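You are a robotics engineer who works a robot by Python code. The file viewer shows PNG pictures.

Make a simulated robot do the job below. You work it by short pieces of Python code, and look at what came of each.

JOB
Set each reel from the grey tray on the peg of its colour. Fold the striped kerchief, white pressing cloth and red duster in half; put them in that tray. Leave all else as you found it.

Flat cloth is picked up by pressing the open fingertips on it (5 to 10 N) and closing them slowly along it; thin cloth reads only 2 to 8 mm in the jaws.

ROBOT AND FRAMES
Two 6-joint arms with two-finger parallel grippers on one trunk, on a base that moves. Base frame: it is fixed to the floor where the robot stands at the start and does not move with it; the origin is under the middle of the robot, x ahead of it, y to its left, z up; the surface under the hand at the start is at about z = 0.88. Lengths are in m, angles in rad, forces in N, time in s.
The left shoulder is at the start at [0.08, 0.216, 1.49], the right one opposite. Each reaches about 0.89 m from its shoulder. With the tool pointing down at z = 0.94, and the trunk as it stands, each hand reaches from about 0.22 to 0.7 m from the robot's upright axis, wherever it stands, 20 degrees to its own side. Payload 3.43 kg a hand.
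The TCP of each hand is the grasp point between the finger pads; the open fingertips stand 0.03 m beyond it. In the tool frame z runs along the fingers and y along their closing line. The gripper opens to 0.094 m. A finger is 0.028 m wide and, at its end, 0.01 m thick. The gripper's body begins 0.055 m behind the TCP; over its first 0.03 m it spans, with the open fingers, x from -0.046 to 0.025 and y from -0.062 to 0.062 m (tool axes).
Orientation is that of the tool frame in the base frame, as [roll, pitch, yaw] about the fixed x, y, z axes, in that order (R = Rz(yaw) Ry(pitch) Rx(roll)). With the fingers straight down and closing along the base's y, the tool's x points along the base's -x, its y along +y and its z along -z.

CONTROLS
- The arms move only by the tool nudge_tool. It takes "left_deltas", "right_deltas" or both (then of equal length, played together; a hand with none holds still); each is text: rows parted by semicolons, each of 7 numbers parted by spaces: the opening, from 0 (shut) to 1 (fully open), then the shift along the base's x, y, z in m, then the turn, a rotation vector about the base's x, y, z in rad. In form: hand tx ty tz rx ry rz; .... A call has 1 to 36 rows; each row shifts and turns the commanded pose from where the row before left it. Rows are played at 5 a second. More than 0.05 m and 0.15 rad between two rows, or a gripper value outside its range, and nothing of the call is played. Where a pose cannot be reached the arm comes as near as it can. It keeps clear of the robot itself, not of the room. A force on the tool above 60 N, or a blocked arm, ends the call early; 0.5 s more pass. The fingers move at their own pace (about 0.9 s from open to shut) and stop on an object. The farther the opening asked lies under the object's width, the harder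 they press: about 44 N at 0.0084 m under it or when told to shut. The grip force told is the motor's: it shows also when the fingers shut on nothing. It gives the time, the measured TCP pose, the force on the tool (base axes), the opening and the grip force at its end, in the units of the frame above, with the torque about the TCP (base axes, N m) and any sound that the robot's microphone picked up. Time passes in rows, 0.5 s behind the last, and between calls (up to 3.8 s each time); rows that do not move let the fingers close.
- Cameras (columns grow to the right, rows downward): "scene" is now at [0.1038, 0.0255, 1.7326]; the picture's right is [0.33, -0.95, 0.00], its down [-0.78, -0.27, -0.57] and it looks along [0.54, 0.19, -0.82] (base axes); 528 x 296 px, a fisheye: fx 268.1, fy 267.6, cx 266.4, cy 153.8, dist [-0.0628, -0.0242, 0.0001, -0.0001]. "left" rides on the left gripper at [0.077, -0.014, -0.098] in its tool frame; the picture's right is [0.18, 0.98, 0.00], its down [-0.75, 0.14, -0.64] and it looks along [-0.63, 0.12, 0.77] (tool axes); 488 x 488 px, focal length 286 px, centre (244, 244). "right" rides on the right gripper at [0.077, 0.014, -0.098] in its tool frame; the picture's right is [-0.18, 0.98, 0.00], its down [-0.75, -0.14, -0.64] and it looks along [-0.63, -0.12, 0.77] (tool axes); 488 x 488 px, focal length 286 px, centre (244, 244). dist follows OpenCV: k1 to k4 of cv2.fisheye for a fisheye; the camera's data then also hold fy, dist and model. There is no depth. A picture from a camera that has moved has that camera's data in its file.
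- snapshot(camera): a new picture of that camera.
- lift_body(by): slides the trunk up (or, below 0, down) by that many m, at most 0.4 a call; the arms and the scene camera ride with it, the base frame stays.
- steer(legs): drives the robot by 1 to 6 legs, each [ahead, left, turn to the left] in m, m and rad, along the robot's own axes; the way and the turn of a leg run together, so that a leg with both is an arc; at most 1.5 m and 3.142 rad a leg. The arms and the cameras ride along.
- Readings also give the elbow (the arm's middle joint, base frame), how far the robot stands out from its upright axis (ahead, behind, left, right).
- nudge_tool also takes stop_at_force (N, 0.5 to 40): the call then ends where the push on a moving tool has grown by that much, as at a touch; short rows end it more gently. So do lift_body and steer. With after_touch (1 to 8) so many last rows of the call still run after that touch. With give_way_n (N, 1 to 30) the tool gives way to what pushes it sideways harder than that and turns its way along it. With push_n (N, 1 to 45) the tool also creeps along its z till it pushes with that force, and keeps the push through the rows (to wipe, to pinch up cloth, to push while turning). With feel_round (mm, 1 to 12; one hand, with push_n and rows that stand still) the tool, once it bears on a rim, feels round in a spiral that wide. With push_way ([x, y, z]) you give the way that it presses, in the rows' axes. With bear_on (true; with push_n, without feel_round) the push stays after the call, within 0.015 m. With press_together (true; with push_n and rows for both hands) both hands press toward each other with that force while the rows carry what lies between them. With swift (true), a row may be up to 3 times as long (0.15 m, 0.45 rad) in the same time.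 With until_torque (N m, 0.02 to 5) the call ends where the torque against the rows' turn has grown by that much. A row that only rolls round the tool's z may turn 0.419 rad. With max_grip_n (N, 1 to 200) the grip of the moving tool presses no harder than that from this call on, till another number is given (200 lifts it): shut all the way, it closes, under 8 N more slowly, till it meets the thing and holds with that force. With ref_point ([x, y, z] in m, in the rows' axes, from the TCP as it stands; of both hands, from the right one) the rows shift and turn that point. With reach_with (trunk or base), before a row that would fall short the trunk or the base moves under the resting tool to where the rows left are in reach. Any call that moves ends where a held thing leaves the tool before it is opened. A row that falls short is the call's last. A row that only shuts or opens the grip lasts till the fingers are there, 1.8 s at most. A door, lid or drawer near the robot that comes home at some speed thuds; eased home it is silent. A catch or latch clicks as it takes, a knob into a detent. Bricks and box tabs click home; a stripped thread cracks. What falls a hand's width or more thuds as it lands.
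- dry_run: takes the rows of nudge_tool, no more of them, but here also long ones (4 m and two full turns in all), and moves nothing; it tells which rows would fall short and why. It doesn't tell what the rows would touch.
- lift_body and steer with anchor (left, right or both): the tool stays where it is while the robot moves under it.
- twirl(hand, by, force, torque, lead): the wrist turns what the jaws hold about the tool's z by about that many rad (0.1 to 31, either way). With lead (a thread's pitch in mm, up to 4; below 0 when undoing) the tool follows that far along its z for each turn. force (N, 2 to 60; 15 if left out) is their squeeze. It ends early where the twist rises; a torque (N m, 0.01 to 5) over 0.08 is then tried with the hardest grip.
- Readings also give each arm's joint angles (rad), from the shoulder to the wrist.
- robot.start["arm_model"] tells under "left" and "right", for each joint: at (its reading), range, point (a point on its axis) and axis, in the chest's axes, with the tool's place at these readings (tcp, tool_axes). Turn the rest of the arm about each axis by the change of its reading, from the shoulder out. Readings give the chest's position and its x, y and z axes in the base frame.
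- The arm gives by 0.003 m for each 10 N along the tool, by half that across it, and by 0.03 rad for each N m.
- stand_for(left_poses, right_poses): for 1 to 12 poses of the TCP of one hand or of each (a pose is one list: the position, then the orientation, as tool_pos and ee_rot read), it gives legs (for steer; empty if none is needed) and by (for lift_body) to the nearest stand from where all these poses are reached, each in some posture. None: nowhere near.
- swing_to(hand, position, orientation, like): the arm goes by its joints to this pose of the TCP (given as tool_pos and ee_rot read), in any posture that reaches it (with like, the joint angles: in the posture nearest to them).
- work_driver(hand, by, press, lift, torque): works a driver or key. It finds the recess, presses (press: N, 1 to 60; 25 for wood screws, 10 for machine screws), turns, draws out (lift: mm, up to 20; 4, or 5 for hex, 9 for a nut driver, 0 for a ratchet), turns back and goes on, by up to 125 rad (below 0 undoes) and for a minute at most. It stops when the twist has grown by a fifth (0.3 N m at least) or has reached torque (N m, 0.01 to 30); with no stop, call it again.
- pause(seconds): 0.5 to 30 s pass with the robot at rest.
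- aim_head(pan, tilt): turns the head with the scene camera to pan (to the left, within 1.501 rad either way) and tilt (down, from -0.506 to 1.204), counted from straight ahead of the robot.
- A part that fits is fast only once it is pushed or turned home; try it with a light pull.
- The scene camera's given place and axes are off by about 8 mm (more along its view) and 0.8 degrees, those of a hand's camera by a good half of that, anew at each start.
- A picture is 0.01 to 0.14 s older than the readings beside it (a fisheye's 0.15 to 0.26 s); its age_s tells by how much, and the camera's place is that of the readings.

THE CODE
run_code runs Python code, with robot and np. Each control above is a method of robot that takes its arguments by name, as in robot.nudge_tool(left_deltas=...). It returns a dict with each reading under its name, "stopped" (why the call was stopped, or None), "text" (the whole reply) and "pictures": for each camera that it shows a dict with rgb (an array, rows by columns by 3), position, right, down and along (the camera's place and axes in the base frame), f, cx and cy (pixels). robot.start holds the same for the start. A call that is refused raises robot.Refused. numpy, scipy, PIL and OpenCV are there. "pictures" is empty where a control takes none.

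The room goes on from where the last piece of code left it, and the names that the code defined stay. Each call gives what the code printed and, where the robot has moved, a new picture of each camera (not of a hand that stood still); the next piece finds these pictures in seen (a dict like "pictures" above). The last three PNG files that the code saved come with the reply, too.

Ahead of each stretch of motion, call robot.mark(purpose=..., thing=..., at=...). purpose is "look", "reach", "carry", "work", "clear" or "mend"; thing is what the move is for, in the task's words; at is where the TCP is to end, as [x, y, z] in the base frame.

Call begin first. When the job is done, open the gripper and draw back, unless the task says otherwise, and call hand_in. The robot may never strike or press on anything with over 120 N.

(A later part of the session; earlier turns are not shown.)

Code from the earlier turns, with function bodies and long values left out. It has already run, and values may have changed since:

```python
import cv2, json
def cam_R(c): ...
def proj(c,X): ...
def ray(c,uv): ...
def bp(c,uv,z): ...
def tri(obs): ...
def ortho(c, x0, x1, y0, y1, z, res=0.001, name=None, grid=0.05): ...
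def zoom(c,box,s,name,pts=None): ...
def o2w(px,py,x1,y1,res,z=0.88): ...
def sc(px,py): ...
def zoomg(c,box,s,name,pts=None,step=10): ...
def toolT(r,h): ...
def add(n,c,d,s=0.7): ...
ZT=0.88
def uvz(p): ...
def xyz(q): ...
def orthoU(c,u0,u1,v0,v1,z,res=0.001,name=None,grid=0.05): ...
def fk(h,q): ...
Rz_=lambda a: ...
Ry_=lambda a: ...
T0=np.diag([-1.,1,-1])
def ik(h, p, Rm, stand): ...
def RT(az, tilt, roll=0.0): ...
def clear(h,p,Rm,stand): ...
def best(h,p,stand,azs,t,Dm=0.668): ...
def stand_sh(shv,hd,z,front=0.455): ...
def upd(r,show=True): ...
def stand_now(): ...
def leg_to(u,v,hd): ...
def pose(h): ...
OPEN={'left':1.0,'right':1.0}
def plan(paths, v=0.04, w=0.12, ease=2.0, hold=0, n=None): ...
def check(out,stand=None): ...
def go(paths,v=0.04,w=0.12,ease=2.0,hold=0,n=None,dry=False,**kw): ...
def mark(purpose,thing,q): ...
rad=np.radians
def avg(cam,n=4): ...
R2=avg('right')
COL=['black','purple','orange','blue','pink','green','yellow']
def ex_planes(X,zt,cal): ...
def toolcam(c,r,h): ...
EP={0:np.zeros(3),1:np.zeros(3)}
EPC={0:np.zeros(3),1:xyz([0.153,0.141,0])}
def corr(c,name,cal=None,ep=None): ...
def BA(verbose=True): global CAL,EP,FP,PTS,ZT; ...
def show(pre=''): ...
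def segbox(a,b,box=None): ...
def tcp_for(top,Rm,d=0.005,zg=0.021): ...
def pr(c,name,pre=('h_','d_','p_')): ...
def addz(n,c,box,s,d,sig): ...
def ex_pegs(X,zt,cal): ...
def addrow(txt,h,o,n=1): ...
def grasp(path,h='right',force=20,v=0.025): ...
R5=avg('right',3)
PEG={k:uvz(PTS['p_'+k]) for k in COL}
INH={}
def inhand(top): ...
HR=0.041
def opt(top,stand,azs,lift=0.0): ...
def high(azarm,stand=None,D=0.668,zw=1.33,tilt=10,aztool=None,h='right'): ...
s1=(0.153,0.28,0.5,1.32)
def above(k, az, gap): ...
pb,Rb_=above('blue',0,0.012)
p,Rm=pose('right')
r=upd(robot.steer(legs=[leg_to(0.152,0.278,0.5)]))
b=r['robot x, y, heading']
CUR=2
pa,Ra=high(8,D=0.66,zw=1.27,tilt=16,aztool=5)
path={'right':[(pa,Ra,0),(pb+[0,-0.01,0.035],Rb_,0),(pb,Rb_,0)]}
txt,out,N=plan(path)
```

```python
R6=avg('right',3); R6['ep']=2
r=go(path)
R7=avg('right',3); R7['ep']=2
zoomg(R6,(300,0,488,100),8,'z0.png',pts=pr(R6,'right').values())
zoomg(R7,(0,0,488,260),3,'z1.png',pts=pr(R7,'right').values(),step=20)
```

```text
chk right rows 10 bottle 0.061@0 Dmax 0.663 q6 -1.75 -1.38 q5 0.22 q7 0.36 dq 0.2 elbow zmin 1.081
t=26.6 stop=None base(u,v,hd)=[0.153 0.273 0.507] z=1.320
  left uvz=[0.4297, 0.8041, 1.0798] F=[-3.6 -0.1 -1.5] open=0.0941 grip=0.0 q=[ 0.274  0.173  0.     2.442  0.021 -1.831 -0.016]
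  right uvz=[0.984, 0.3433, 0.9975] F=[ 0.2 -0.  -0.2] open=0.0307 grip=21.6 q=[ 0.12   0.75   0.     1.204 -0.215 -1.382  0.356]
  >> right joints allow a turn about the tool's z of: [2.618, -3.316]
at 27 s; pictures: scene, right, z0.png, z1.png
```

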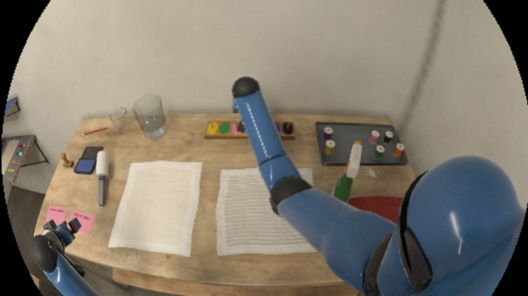

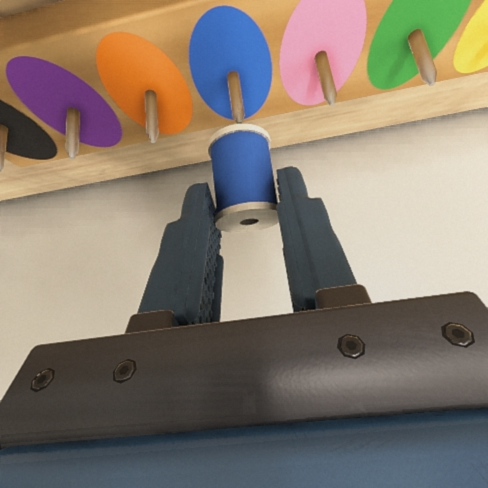

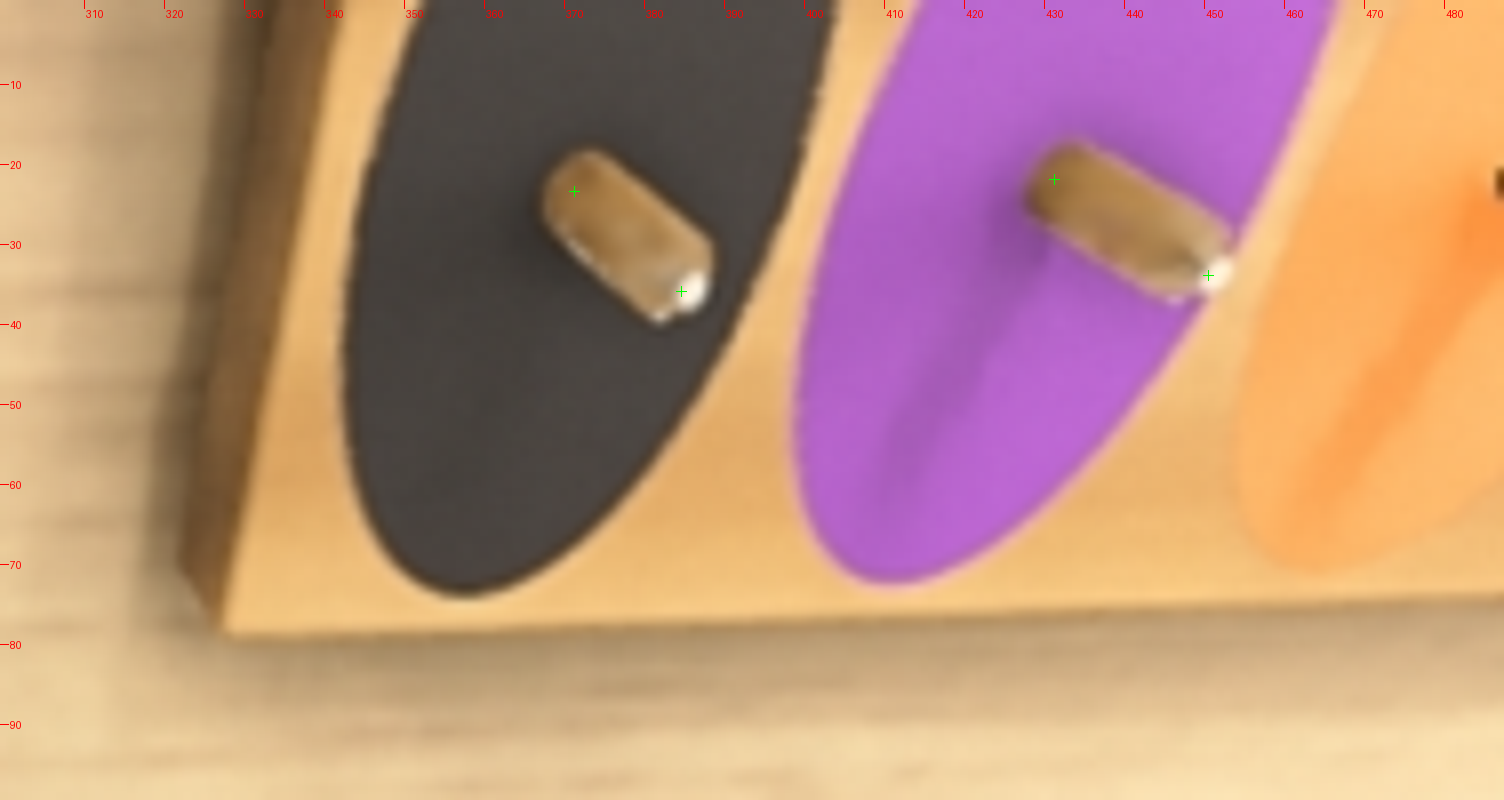

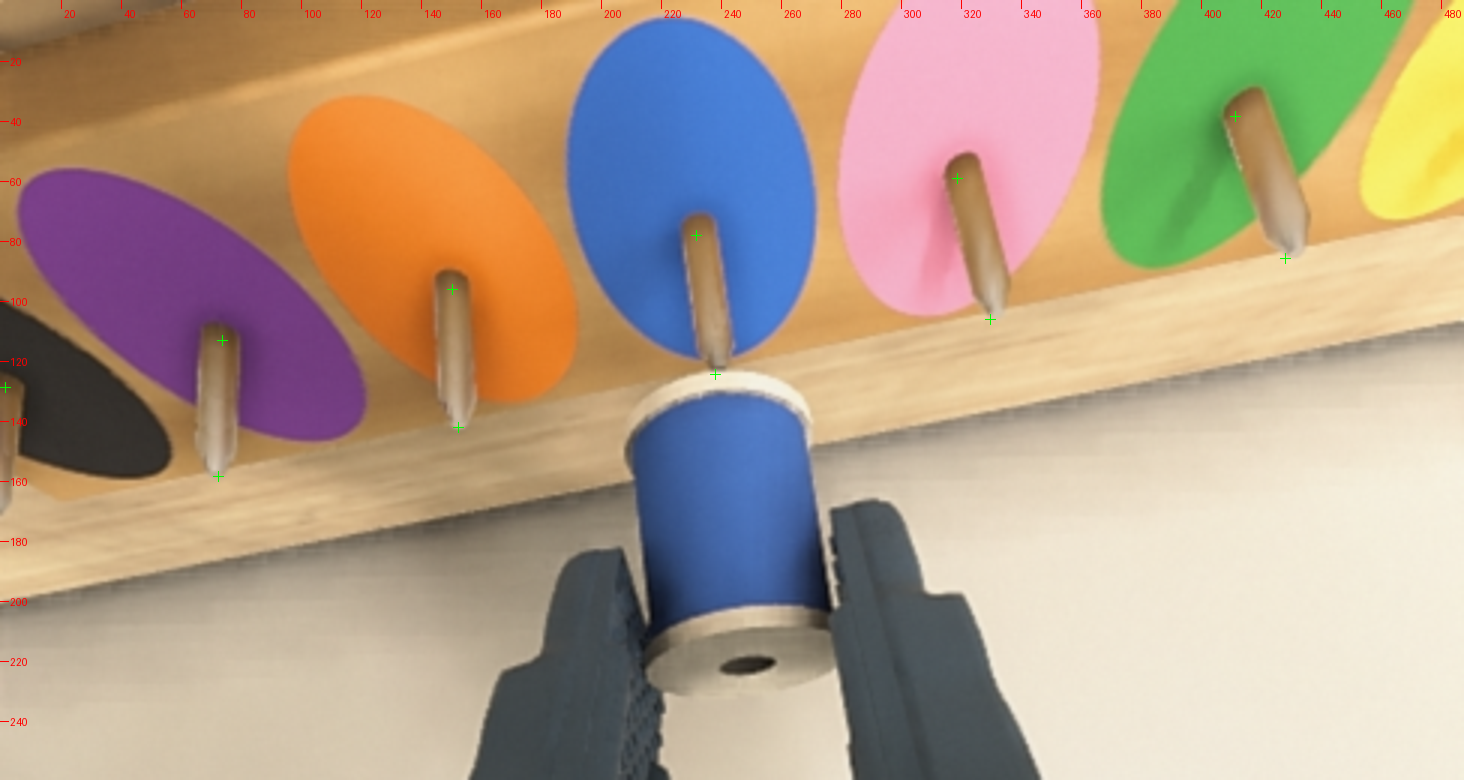

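```python
zoomg(R7,(50,60,260,170),7,'z0.png')
zoomg(R7,(295,15,455,120),9,'z1.png')
zoomg(R7,(195,110,295,240),9,'z2.png')
```

```text
at 27 s; pictures: z0.png, z1.png, z2.png
```

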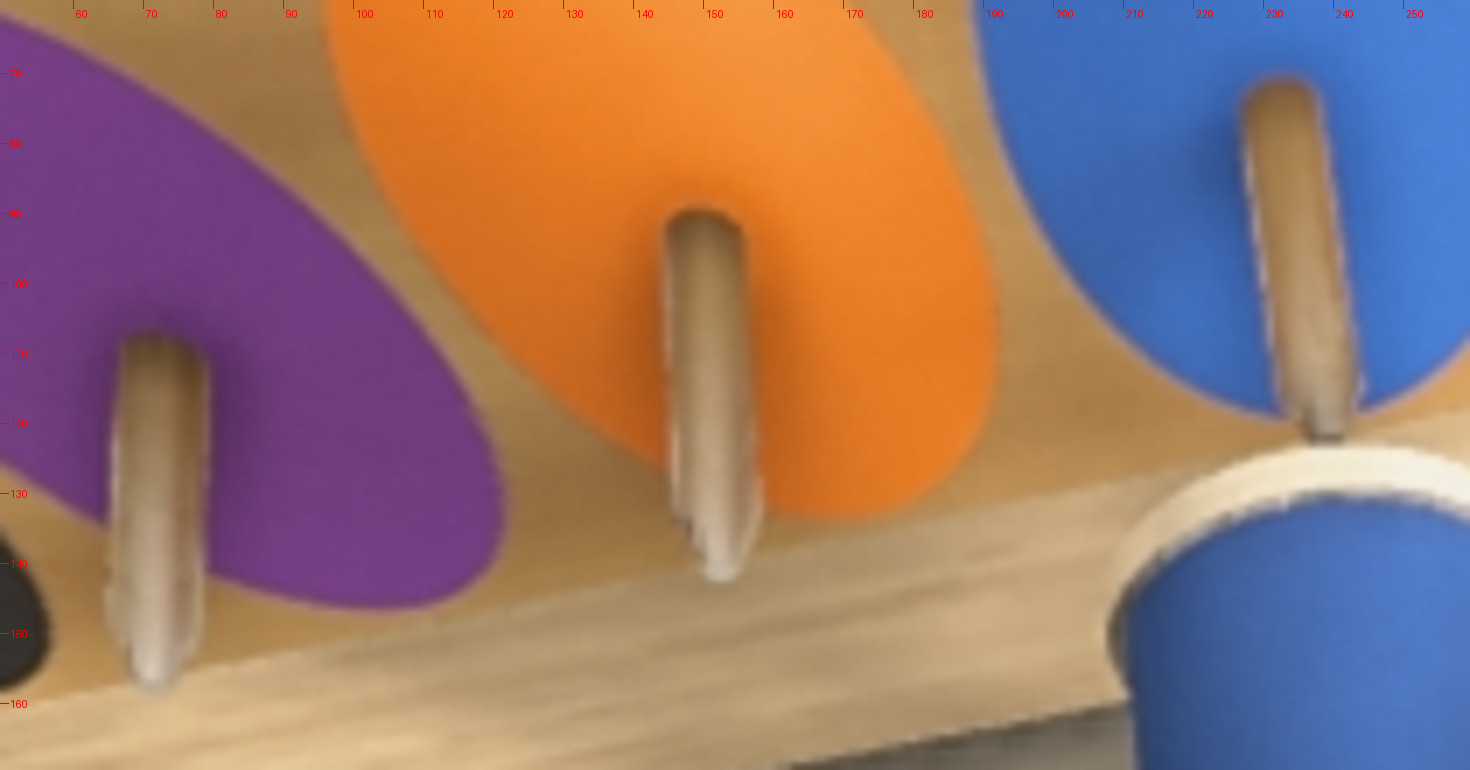

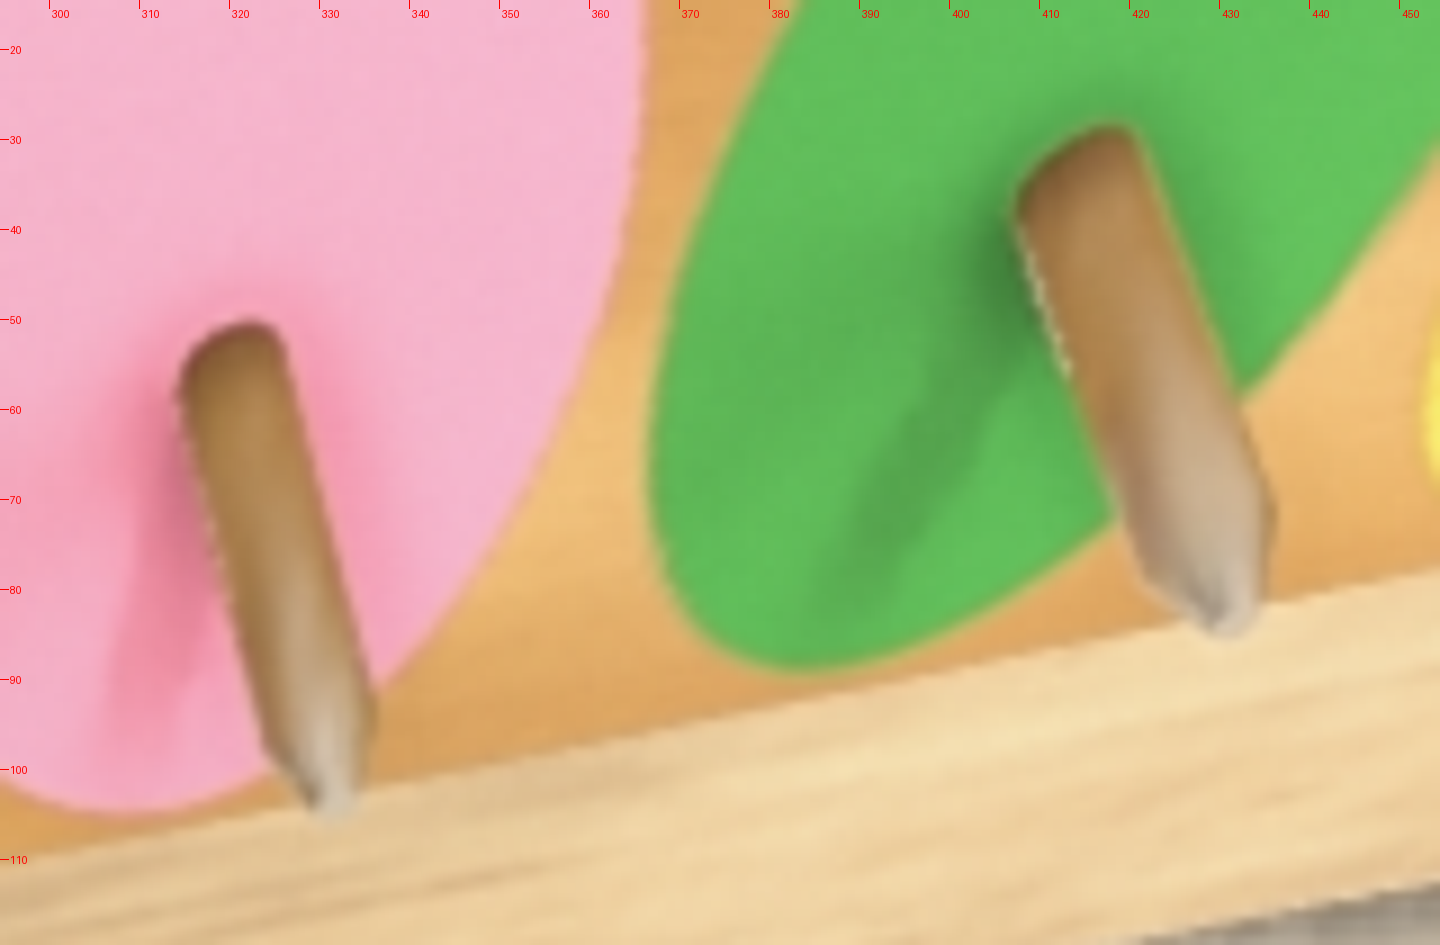

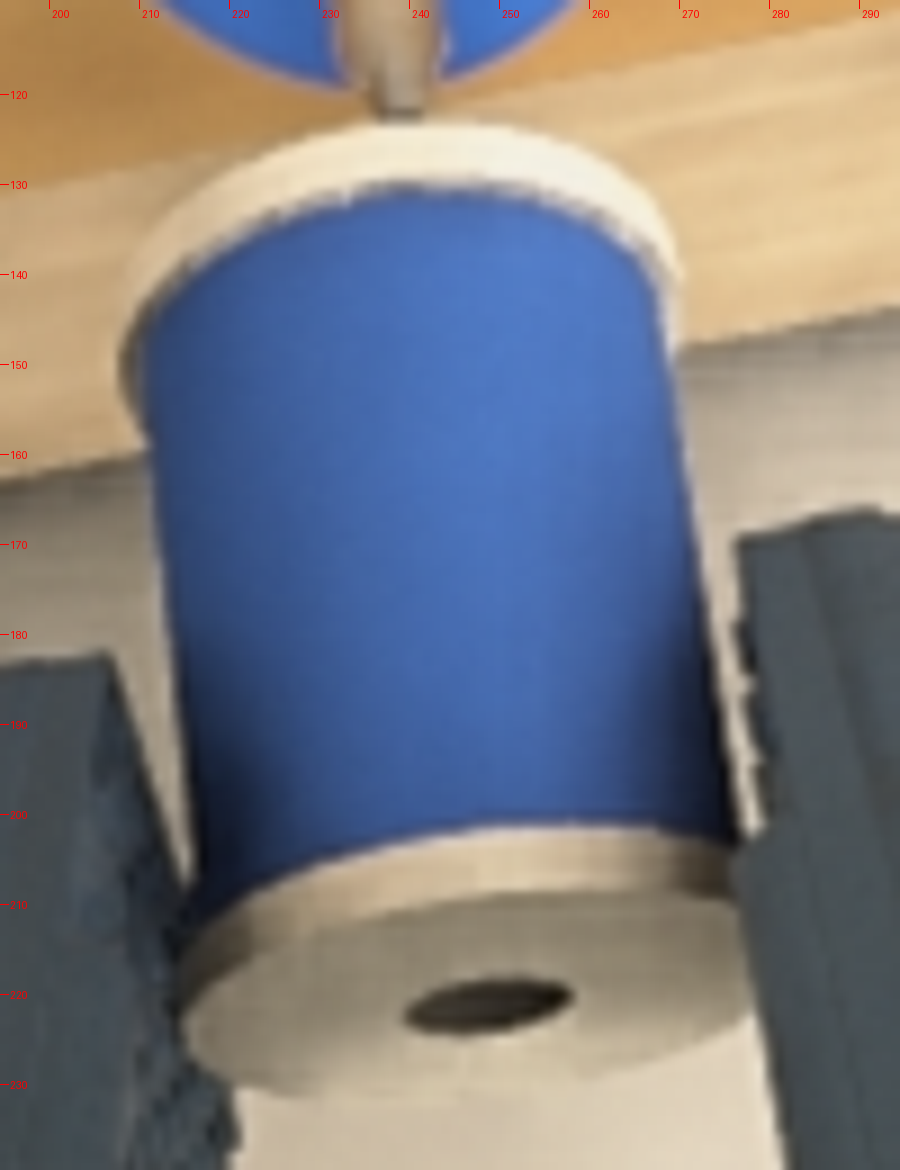

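```python
addz('right',R7,(50,60),7,{'d_purple':(164,358),'p_purple':(152,684),'d_orange':(705,235),'p_orange':(722,573),'d_blue':(1281,102),'p_blue':(1327,436)},0.6)
addz('right',R7,(295,15),9,{'d_pink':(232,362),'p_pink':(337,808),'d_green':(1078,177),'p_green':(1232,616)},0.7)
addz('right',R6,(300,0),8,{'d_black':(578,187),'p_black':(689,291),'d_purple':(1060,180),'p_purple':(1215,274),'c_FR':(222,635),'t_cFR':(176,565)},0.6)
addz('right',R5,(150,90),6,{'h_blue':(595,791)},1.0)
BA(); show('h_'); show('p_'); show('d_')
REEL={k:uvz(PTS['h_'+k]) for k in COL}; PEG={k:uvz(PTS['p_'+k]) for k in COL}
def circ(cen,ax,r_,n=24):
    ax=ax/np.linalg.norm(ax); a=np.cross(ax,[0,1,0.1]); a/=np.linalg.norm(a); b=np.cross(ax,a); t=np.linspace(0,2*np.pi,n,endpoint=False)[:,None]
    return cen+r_*(np.cos(t)*a+np.sin(t)*b)
def reelpts(c,top,ax=np.array([0,0,1.]),rr=0.0160):
    Q=np.concatenate([circ(top,ax,rr),circ(top,ax,0.0043,10),circ(top-HR*ax,ax,rr),[top-HR*ax]]); return proj(corr(c,'right'),[xyz(q) for q in Q])
# reel position from the grasp picture's pose
p5=np.array([0.9899,-0.0104,0.9375]); top5=uvz(PTS['h_blue'])-uvz(np.r_[EP[1][:2],0]); INH['top']=INH['R'].T@(top5-p5); print(INH['top'])
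p,Rm=pose('right'); top=p+Rm@INH['top']; print('reel top now',top,'peg',PEG['blue'],'axis',Rm@INH['R'].T@[0,0,1])
zoomg(R7,(195,110,295,240),9,'z2.png',pts=reelpts(R7,top))
```

```text
scene [ 0.31  0.6  -0.35] [ 1.1 -3.4 -4.6]
left [0.4  0.23 0.37] [ 6.  -4.8  1.8]
right [-0.54  0.32  0.81] [-2.1 -2.   6. ]
ZT 0.8806 cost 47.7 FP [ 1.083 13.776 29.666] EP {0: array([-0.232, -2.073,  0.508]), 1: array([-0.049, -0.881,  0.22 ]), 2: array([0., 0., 0.])}
h_black [0.9564, -0.1947, 0.9248]
h_blue [0.9992, -0.0014, 0.9247]
h_green [0.8787, -0.1293, 0.9248]
h_orange [0.8925, -0.2221, 0.9248]
h_pink [0.957, -0.1327, 0.9248]
h_purple [0.9664, 0.0566, 0.9248]
h_yellow [0.8987, 0.0596, 0.9248]
p_black [0.9964, 0.2038, 0.9315]
p_blue [0.9961, 0.3455, 0.9313]
p_green [0.9963, 0.4397, 0.9313]
p_orange [0.9965, 0.2983, 0.9316]
p_pink [0.9965, 0.3927, 0.9315]
p_purple [0.9964, 0.2511, 0.9315]
p_yellow [0.9963, 0.4868, 0.9313]
d_black [0.996, 0.2039, 0.901]
d_blue [0.9962, 0.3456, 0.901]
d_green [0.9962, 0.4399, 0.9011]
d_orange [0.9962, 0.2984, 0.9011]
d_pink [0.9962, 0.3927, 0.9011]
d_purple [0.9962, 0.2512, 0.9012]
d_yellow [0.9962, 0.487, 0.9012]
[-0.004  0.     0.018]
reel top now [0.998 0.344 0.985] peg [0.996 0.346 0.931] axis [-0.002 -0.002  1.   ]
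at 27 s; pictures: z2.png
```

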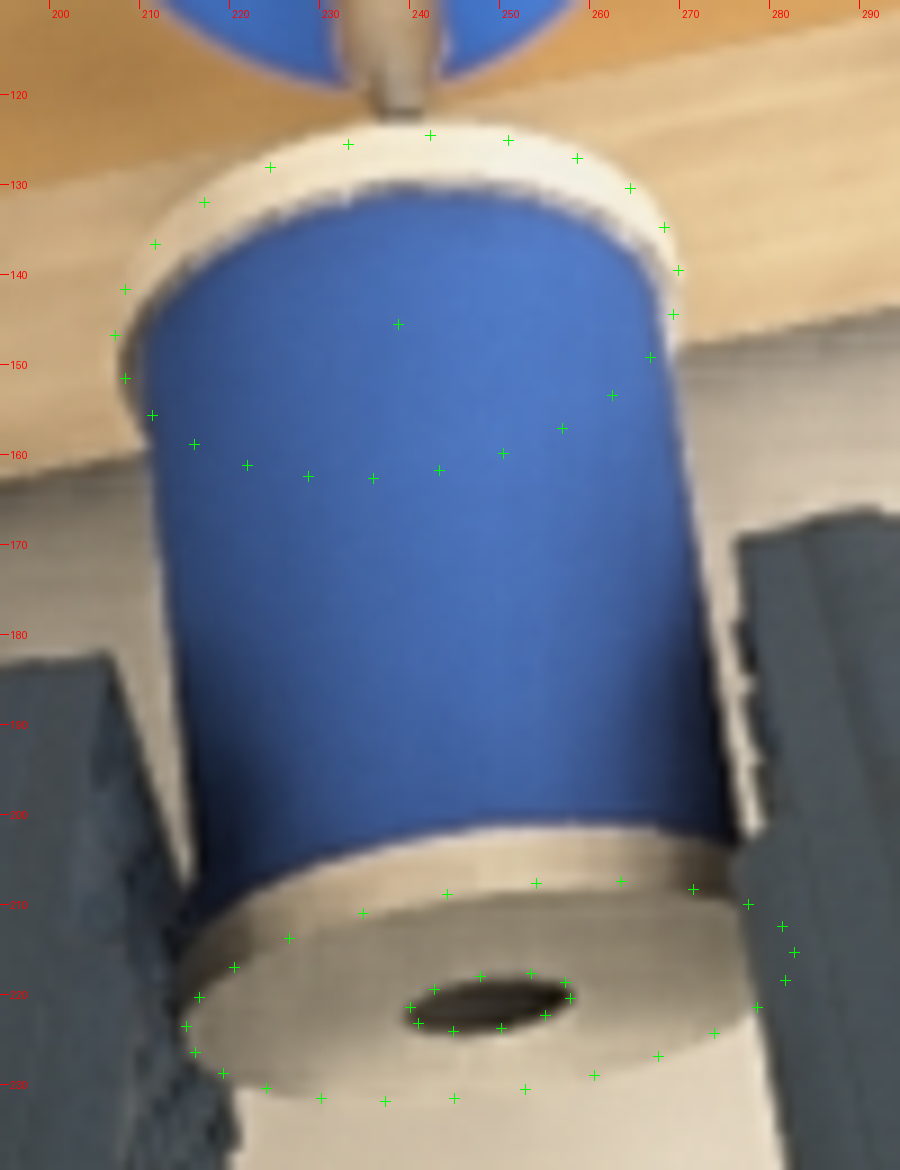

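```python
HR=0.042; ZR=0.901
def insert(k,dxy=(0,0),end=0.0005):
    p,Rm=pose('right'); off=Rm@INH['top']; a=np.r_[PEG[k][:2]+dxy,0]
    p1=a+[0,0,PEG[k][2]+HR+0.004]-off; p2=a+[0,0,ZR+HR+end]-off
    mark('carry',k+' reel',p2)
    r=go({'right':[(p1,Rm,0),(p2,Rm,0)]},v=0.006,ease=1,hold=2,stop_at_force=7)
    p,Rm=pose('right'); print('reel bottom over rack %.4f'%((p+Rm@INH['top'])[2]-HR-ZR),'xy err',(p+Rm@INH['top']-PEG[k])[:2]*1000); return r
r=insert('blue')
```

```text
chk right rows 8 bottle 0.096@0 Dmax 0.613 q6 -1.38 -1.28 q5 0.22 q7 0.38 dq 0.02 elbow zmin 1.071
t=29.0 stop=None base(u,v,hd)=[0.153 0.273 0.507] z=1.320
  left uvz=[0.4298, 0.8041, 1.0798] F=[-3.6 -0.1 -1.5] open=0.0941 grip=0.2 q=[ 0.274  0.173  0.     2.442  0.021 -1.831 -0.016]
  right uvz=[0.9825, 0.3455, 0.9558] F=[-0.1 -0.4  0.9] open=0.0307 grip=21.2 q=[ 0.117  0.719  0.     1.131 -0.223 -1.281  0.384]
  >> right joints allow a turn about the tool's z of: [2.618, -3.316]
reel bottom over rack 0.0001 xy err [0.073 0.284]
at 29 s; pictures: scene, right
```

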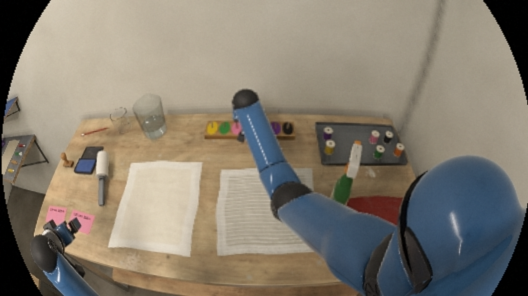

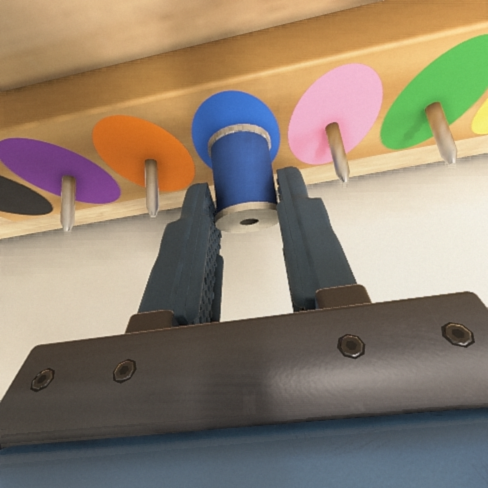

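```python
def prerow(txt,o,n=1):
    for k in txt: txt[k]='%.4f 0 0 0 0 0 0; '%o[k.split('_')[0]]*n+txt[k]
    return txt
def release_to(path,o=0.40,dry=False,v=0.045):
    p,Rm=pose('right'); OPEN_=OPEN['right']
    full=[(p+[0,0,0.022]-0.008*Rm[:,2],Rm,o)]+path
    txt,out,N=plan({'right':full},v=v); check(out); prerow(txt,{'right':o})
    if dry: print(robot.dry_run(**txt)['text']); return
    r=robot.nudge_tool(**txt); OPEN['right']=path[-1][2]; return upd(r)
def pregrasp(k,az):
    Rm=RT(rad(az),rad(35)); g=tcp_for(REEL[k],Rm); return g-0.035*Rm[:,2]+[0,0,0.018],Rm,g
def HI(a,o,**kw):
    d=dict(D=0.663,zw=1.285); d.update(kw); return high(a,**d)+(o,)
pre,Rg,g=pregrasp('orange',0)
path=[HI(10,0.55,zw=1.25,D=0.655,tilt=16,aztool=3),HI(-3,0.55,aztool=0),HI(-15,0.55,aztool=-3),HI(-27,0.55,zw=1.24,D=0.645,tilt=18,aztool=-3),(pre,Rg,0.55)]
print([w_[0] for w_ in path])
release_to(path,dry=True)
```

```text
[array([1.025, 0.239, 1.053]), array([1.024, 0.089, 1.083]), array([ 1.002, -0.05 ,  1.083]), array([ 0.961, -0.171,  1.045]), array([ 0.86 , -0.222,  0.984])]
  chk right rows 20 bottle 0.049@16 Dmax 0.663 q6 -1.73 -1.28 q5 0.38 q7 0.61 dq 0.17 elbow zmin 1.045
every row is in reach
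at 29 s; pictures: scene
```

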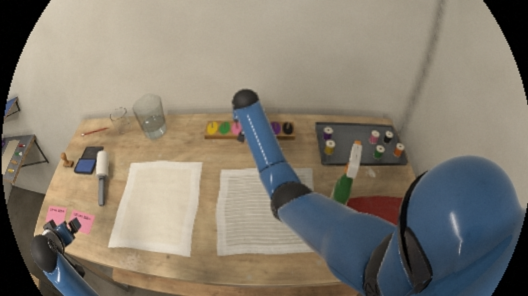

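```python
mark('reach','orange reel',pre)
r=release_to(path)
R8=avg('right',3); R8['ep']=2
def find_hole(c,uv,R_=9,dbg=False):
    u0,v0=int(round(uv[0])),int(round(uv[1])); s=6; W=R_+9
    a,b=max(u0-W,0),max(v0-W,0); g_=c['rgb'][b:v0+W+1,a:u0+W+1].astype(np.float32).mean(2)
    g_=cv2.resize(g_,None,fx=s,fy=s,interpolation=cv2.INTER_CUBIC)
    yy,xx=np.mgrid[:g_.shape[0],:g_.shape[1]]; U=a+(xx+.5)/s-.5; V=b+(yy+.5)/s-.5
    near=np.hypot(U-uv[0],(V-uv[1])*1.6)<R_+3
    hi=np.percentile(g_[near],80); lo=g_[np.hypot(U-uv[0],V-uv[1])<5].min()
    m=(g_<lo+0.72*(hi-lo)).astype(np.uint8); n,lab,stt,cen=cv2.connectedComponentsWithStats(m)
    cand=[(np.hypot(a+(cen[i][0]+.5)/s-.5-uv[0],b+(cen[i][1]+.5)/s-.5-uv[1]),i) for i in range(1,n) if stt[i,4]>100]
    d,i=min(cand); return np.array([U[lab==i].mean(),V[lab==i].mean()]),stt[i,2]/s,stt[i,3]/s
pts=[]
for k in ('orange','black','pink','green'):
    uv=proj(corr(R8,'right'),PTS['h_'+k])[0]
    if 12<uv[0]<476 and 12<uv[1]<300:
        f=find_hole(R8,uv); print(k,uv,f,uvz(bp(corr(R8,'right'),f[0],REEL[k][2]))-REEL[k]); pts.append(f[0])
zoomg(R8,(100,40,488,260),4,'z0.png',pts=pts,step=20)
```

```text
chk right rows 20 bottle 0.049@16 Dmax 0.663 q6 -1.73 -1.28 q5 0.38 q7 0.61 dq 0.17 elbow zmin 1.045
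t=34.1 stop=None base(u,v,hd)=[0.153 0.273 0.507] z=1.320
  left uvz=[0.4298, 0.8041, 1.0799] F=[-2.   0.4 -0.4] open=0.0941 grip=0.1 q=[ 0.274  0.173  0.     2.442  0.021 -1.831 -0.016]
  right uvz=[0.8603, -0.2218, 0.9844] F=[0.  0.2 0.1] open=0.0518 grip=0.1 q=[ 1.197  0.616  0.     1.412  0.374 -1.536 -0.606]
  >> right joints allow a turn about the tool's z of: [3.491, -2.269]
orange [242.641 155.344] (array([245.237, 155.231]), 15.5, 8.666666666666666) [0.    0.001 0.   ]
black [290.085 192.471] (array([291.322, 190.934]), 37.0, 37.0) [-0.002  0.001  0.   ]
pink [371.952 178.294] (array([374.226, 178.287]), 12.333333333333334, 5.666666666666667) [0.001 0.002 0.   ]
green [422.748 103.965] (array([426.018, 104.306]), 21.0, 13.666666666666666) [0.001 0.002 0.   ]
at 34 s; pictures: scene, right, z0.png
```

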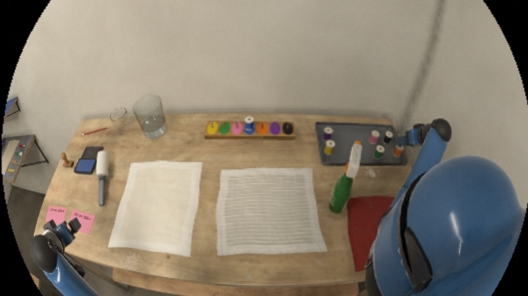

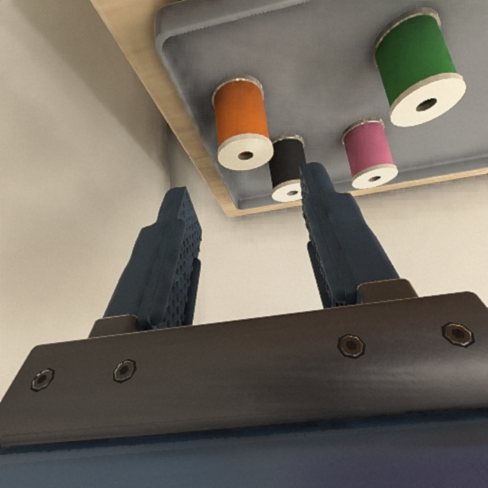

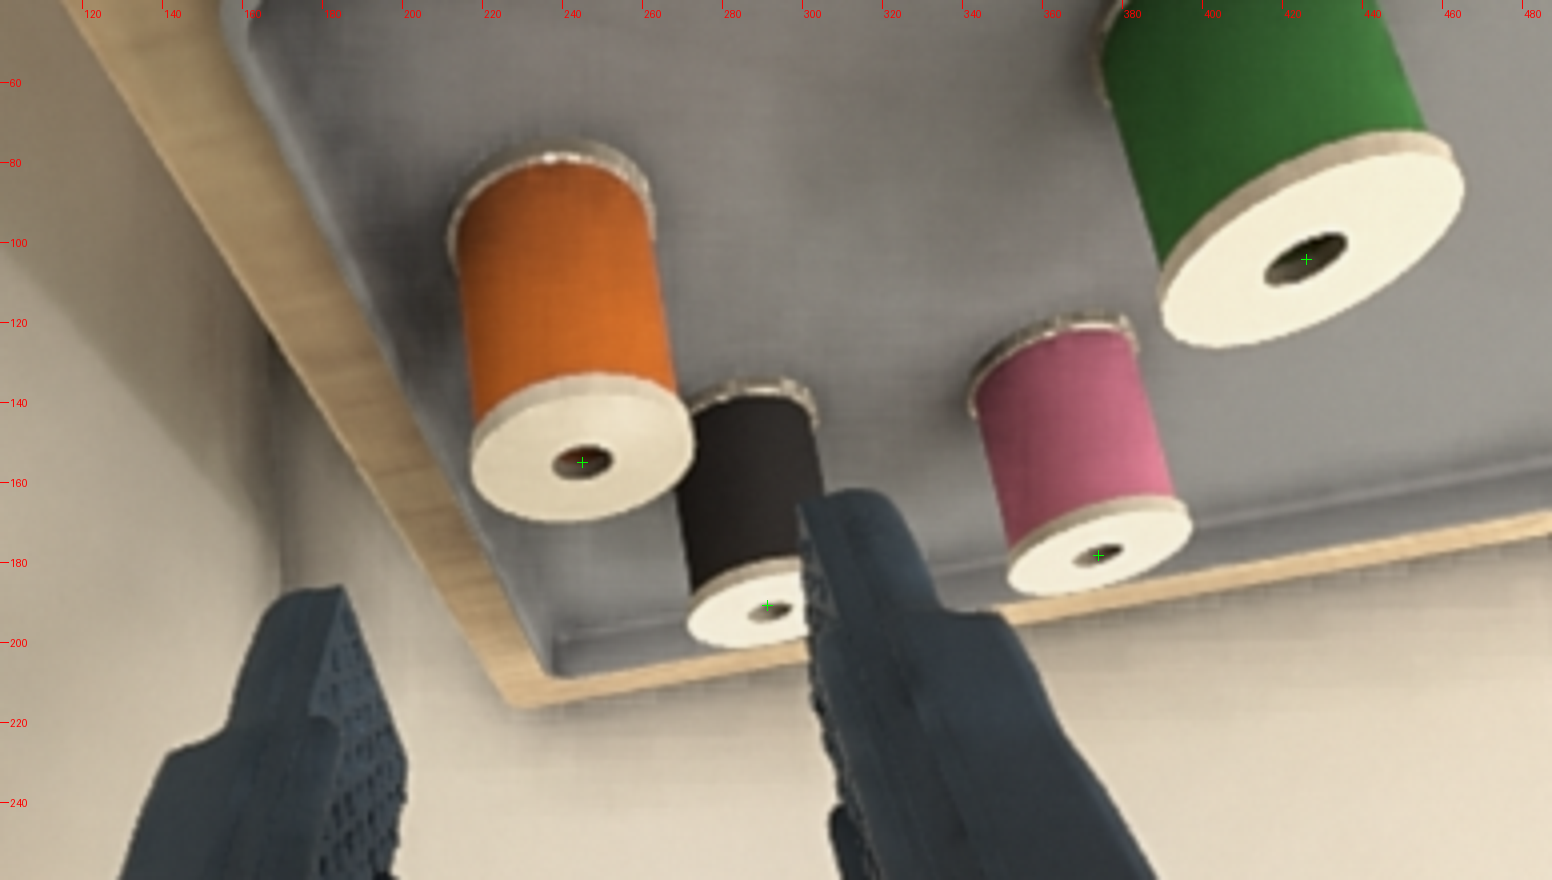

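```python
c=corr(R2,'right'); f4=lambda x,y:(120+x/4-.5,y/4-.5)
b_=uvz(bp(c,f4(700,184),ZT)); d=uvz(ray(c,f4(700,219))); o=uvz(c['position']); print('front wall',b_,'top',o+d*(b_[0]-o[0])/d[0])
for z in (0.895,0.9):
    print(z,[uvz(bp(c,f4(*q),z)) for q in [(46,330),(1311,152),(1030,622),(246,724)]], [uvz(bp(corr(R8,'right'),(100+q[0]/4,40+q[1]/4),z)) for q in [(222,30),(553,677)]])
REEL['orange'][:2]=uvz(bp(corr(R8,'right'),(245.24,155.23),0.9248))[:2]
REEL['black'][:2]=0.5*(REEL['black'][:2]+[0,0.0012]+uvz(bp(corr(R8,'right'),(292,192.25),0.9248))[:2])
REEL['pink'][:2]+=[0.0005,0.0014]; REEL['green'][:2]+=[0.0006,0.0015]
print(REEL)
def pick(k,az,o=0.5):
    pre,Rg,g=pregrasp(k,az); mark('reach',k+' reel',g)
    r=grasp([(g-0.012*Rg[:,2]+[0,0,0.006],Rg,o),(g,Rg,o)])
    c=avg('right',3); c['ep']=CUR; INH['az']=rad(az); INH['c']=c
    uv=proj(corr(c,'right'),xyz(REEL[k]))[0]; f=find_hole(c,uv,10); est=uvz(bp(corr(c,'right'),f[0],REEL[k][2])); print('hole',uv,f,'diff mm',(est-REEL[k])*1000)
    inhand(REEL[k]); p,Rm=pose('right'); INH['top'][1]=(Rm.T@(est-p))[1]; print('in hand',INH['top']*1000)
    zoomg(c,(195,110,295,240),7,'z2.png',pts=reelpts(c,p+Rm@INH['top'])); return r
r=pick('orange',0)
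```

```text
front wall [ 0.837 -0.068  0.881] top [ 0.837 -0.071  0.894]
0.895 [array([ 0.842, -0.251,  0.895]), array([0.841, 0.094, 0.895]), array([1.042, 0.094, 0.895]), array([ 1.041, -0.25 ,  0.895])] [array([ 0.842, -0.25 ,  0.895]), array([ 1.045, -0.248,  0.895])]
0.9 [array([ 0.838, -0.249,  0.9  ]), array([0.837, 0.09 , 0.9  ]), array([1.035, 0.09 , 0.9  ]), array([ 1.034, -0.248,  0.9  ])] [array([ 0.838, -0.248,  0.9  ]), array([ 1.033, -0.247,  0.9  ])]
{'black': array([ 0.956, -0.193,  0.925]), 'purple': array([0.966, 0.057, 0.925]), 'orange': array([ 0.893, -0.221,  0.925]), 'blue': array([ 0.999, -0.001,  0.925]), 'pink': array([ 0.958, -0.131,  0.925]), 'green': array([ 0.879, -0.128,  0.925]), 'yellow': array([0.899, 0.06 , 0.925])}
  chk right rows 5 bottle 0.094@5 Dmax 0.596 q6 -1.54 -1.38 q5 0.37 q7 0.65 dq 0.06 elbow zmin 1.045
t=37.1 stop=None base(u,v,hd)=[0.153 0.273 0.507] z=1.320
  left uvz=[0.4297, 0.804, 1.0799] F=[-2.   0.5 -0.4] open=0.0941 grip=0.1 q=[ 0.274  0.173  0.     2.442  0.021 -1.831 -0.016]
  right uvz=[0.881, -0.2211, 0.9372] F=[ 1.1 -0.7  0.4] open=0.0298 grip=21.4 q=[ 1.175  0.628  0.     1.239  0.372 -1.382 -0.653]
  >> right joints allow a turn about the tool's z of: [3.665, -2.269]
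hole [249.067 220.417] (array([249.061, 212.011]), 39.0, 24.666666666666668) diff mm [-10.561   1.374   0.   ]
in hand [-2.708  1.789 17.01 ]
at 37 s; pictures: scene, right, z2.png
```

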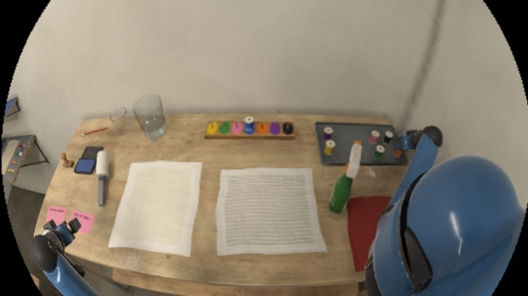

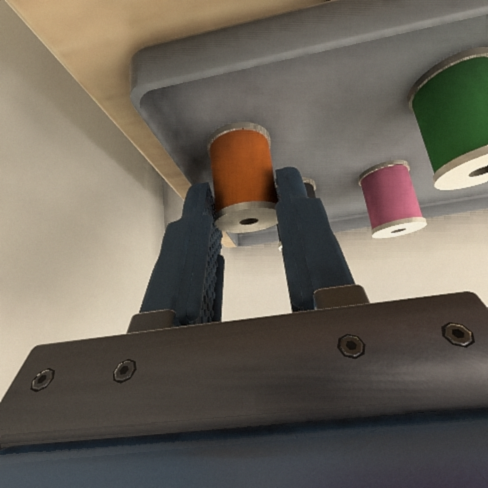

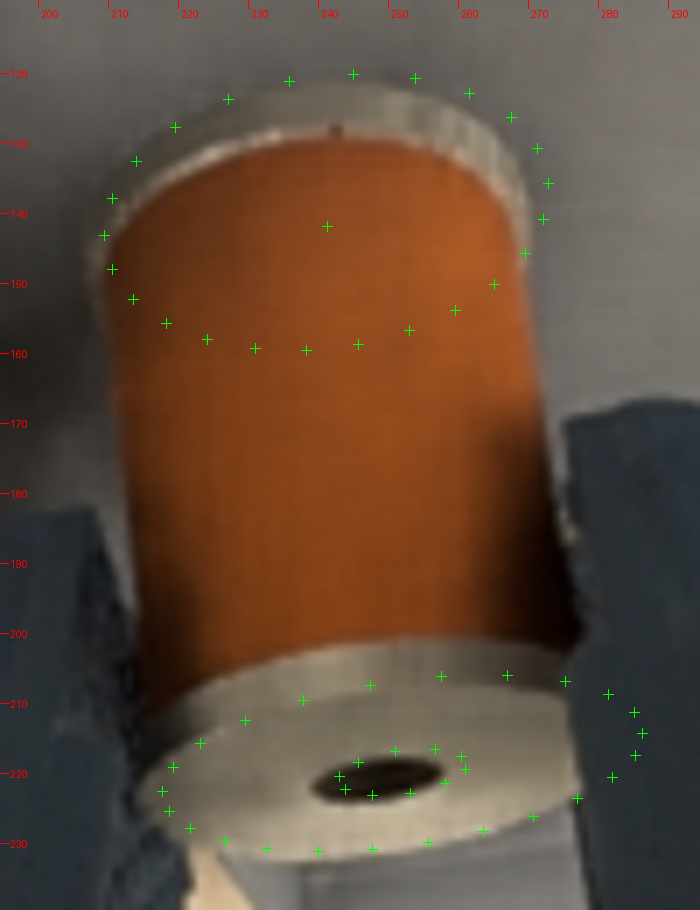

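```python
INH['top']=np.array([-0.0033,0,0.0173])
def carry(k,az,vias,dry=False,gap=0.010):
    pb,Rb_=above(k,az,gap); p,Rm=pose('right')
    path=[(p+[0,0,0.045],Rm,0)]+vias+[(pb+[0,-0.008,0.03],Rb_,0),(pb,Rb_,0)]
    if dry:
        txt,out,N=plan({'right':path},v=0.045); check(out); return
    mark('carry',k+' reel',pb); r=go({'right':path},v=0.045,hold=1)
    c=avg('right',3); c['ep']=CUR; INH['c2']=c; p,Rm=pose('right'); cc=corr(c,'right')
    pts=list(reelpts(c,p+Rm@INH['top']))+[proj(cc,xyz(np.r_[PEG[j][:2],z]))[0] for j in COL for z in (ZR,PEG[j][2])]
    zoomg(c,(120,30,370,245),5,'z2.png',pts=pts); return r
vias=[HI(-27,0,zw=1.25,D=0.648,tilt=18,aztool=-3),HI(-15,0,aztool=-3),HI(-3,0,aztool=0),HI(7,0,zw=1.265,D=0.657,tilt=14,aztool=3)]
carry('orange',0,vias,dry=True)
r=carry('orange',0,vias)
```

```text
chk right rows 20 bottle 0.049@10 Dmax 0.663 q6 -1.73 -1.38 q5 0.37 q7 0.65 dq 0.22 elbow zmin 1.048
  chk right rows 20 bottle 0.049@10 Dmax 0.663 q6 -1.73 -1.38 q5 0.37 q7 0.65 dq 0.22 elbow zmin 1.048
t=41.5 stop=None base(u,v,hd)=[0.153 0.273 0.507] z=1.320
  left uvz=[0.43, 0.804, 1.0798] F=[-3.3 -0.7 -0.2] open=0.0941 grip=0.0 q=[ 0.274  0.173  0.     2.442  0.021 -1.831 -0.016]
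  right uvz=[0.9842, 0.2983, 0.9943] F=[-0.1  0.9 -0.2] open=0.0298 grip=21.4 q=[ 0.194  0.702  0.     1.288 -0.178 -1.403  0.279]
  >> right joints allow a turn about the tool's z of: [2.618, -3.142]
at 42 s; pictures: scene, right, z2.png
```

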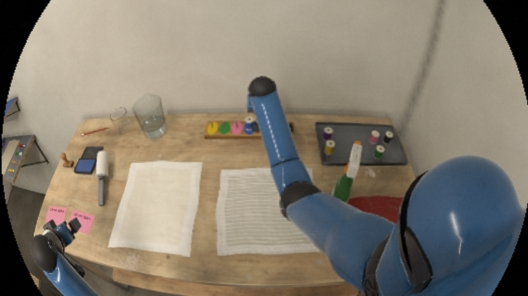

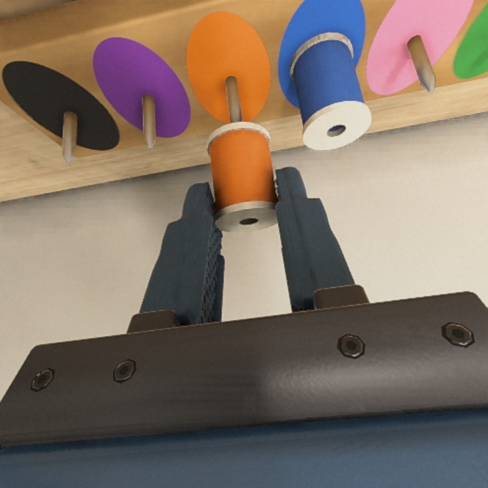

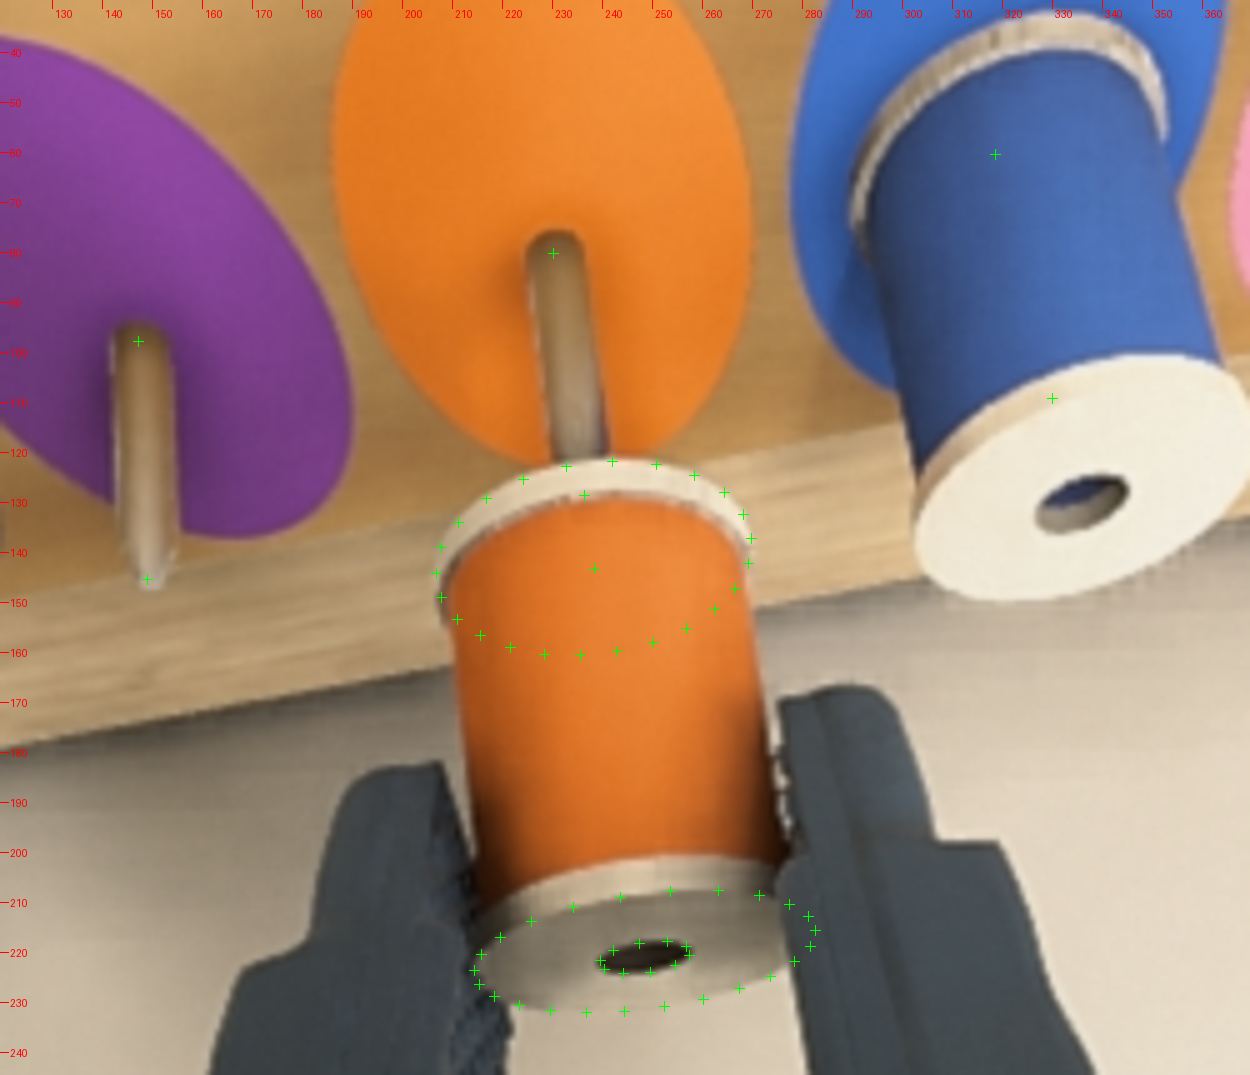

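```python
r=insert('orange')
```

```text
chk right rows 8 bottle 0.079@0 Dmax 0.600 q6 -1.4 -1.31 q5 0.18 q7 0.3 dq 0.01 elbow zmin 1.059
t=43.8 stop=None base(u,v,hd)=[0.153 0.273 0.507] z=1.320
  left uvz=[0.4299, 0.8041, 1.0798] F=[-3.2 -0.7 -0.1] open=0.0941 grip=0.1 q=[ 0.274  0.173  0.     2.442  0.021 -1.831 -0.016]
  right uvz=[0.9839, 0.2989, 0.9563] F=[0.2 1.5 0.1] open=0.0298 grip=21.3 q=[ 0.192  0.672  0.     1.22  -0.182 -1.309  0.298]
  >> right joints allow a turn about the tool's z of: [2.618, -3.316]
reel bottom over rack 0.0010 xy err [0.028 0.602]
at 44 s; pictures: scene, right
```

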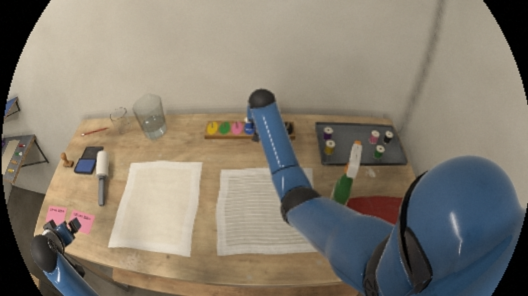

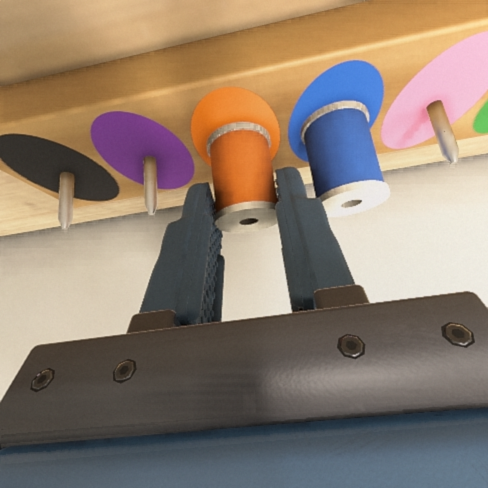

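```python
def find_hole(c,uv,R_=9,fr=0.6):
    u0,v0=int(round(uv[0])),int(round(uv[1])); s=6; W=R_+9
    a,b=max(u0-W,0),max(v0-W,0); g_=c['rgb'][b:v0+W+1,a:u0+W+1].astype(np.float32).mean(2)
    g_=cv2.resize(g_,None,fx=s,fy=s,interpolation=cv2.INTER_CUBIC)
    yy,xx=np.mgrid[:g_.shape[0],:g_.shape[1]]; U=a+(xx+.5)/s-.5; V=b+(yy+.5)/s-.5
    near=np.hypot(U-uv[0],(V-uv[1])*1.6)<R_+3
    hi=np.percentile(g_[near],70); lo=g_[np.hypot(U-uv[0],V-uv[1])<5].min()
    for f_ in (0.72,0.6,0.5,0.4,0.3):
        m=(g_<lo+f_*(hi-lo)).astype(np.uint8); n,lab,stt,cen=cv2.connectedComponentsWithStats(m)
        i=lab[np.unravel_index(np.argmin(g_+1000*(np.hypot(U-uv[0],V-uv[1])>5)),g_.shape)]
        if stt[i,2]/s<24 and stt[i,3]/s<16: break
    return np.array([U[lab==i].mean(),V[lab==i].mean()]),round(stt[i,2]/s,1),round(stt[i,3]/s,1)
def look_reel(k):
    c=avg('right',3); c['ep']=CUR; uv=proj(corr(c,'right'),xyz(REEL[k]))[0]; f=find_hole(c,uv)
    est=uvz(bp(corr(c,'right'),f[0],0.9248)); print(k,uv,f,'diff mm',(est-REEL[k])*1000)
    zoomg(c,(170,50,330,200),5,'z0.png',pts=reelpts(c,est)); return est
def pick(k,az,o=0.5):
    pre,Rg,g=pregrasp(k,az); mark('reach',k+' reel',g)
    r=grasp([(g-0.012*Rg[:,2]+[0,0,0.006],Rg,o),(g,Rg,o)])
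    c=avg('right',3); c['ep']=CUR; INH['az']=rad(az); INH['c']=c
    uv=proj(corr(c,'right'),xyz(REEL[k]))[0]; f=find_hole(c,uv,10); est=uvz(bp(corr(c,'right'),f[0],REEL[k][2])); print('hole',uv,f,'diff mm',(est-REEL[k])*1000)
    inhand(0.5*(REEL[k]+est) if np.linalg.norm(est-REEL[k])<0.003 else REEL[k]); INH['top'][1]=0; p,Rm=pose('right'); print('in hand',INH['top']*1000)
    zoomg(c,(195,110,295,240),6,'z1.png',pts=reelpts(c,p+Rm@INH['top'])); return r
pre,Rg,g=pregrasp('pink',15)
path=[HI(7,0.55,zw=1.265,D=0.657,tilt=14,aztool=3),HI(-3,0.55,aztool=0),HI(-15,0.55,aztool=3),HI(-24,0.55,zw=1.245,D=0.65,tilt=17,aztool=8),(pre,Rg,0.55)]
txt,out,N=plan({'right':[(pose('right')[0]+[0,0,0.03],pose('right')[1],0.385)]+path},v=0.045); check(out)
cb=min(clear('right',p,Rm,stand_now())[0] for p,Rm in zip(out['right'][0],out['right'][1].as_matrix()))
assert cb>0.03
mark('reach','pink reel',pre)
r=release_to(path,o=0.385)
est=look_reel('pink')
```

```text
chk right rows 18 bottle 0.029@15 Dmax 0.663 q6 -1.73 -1.31 q5 0.43 q7 0.73 dq 0.2 elbow zmin 1.060
Traceback (most recent call last):
  File "code35", line 29, in <module>
    assert cb>0.03
           ^^^^^^^
AssertionError
at 44 s; pictures: none, as the robot has not moved
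```

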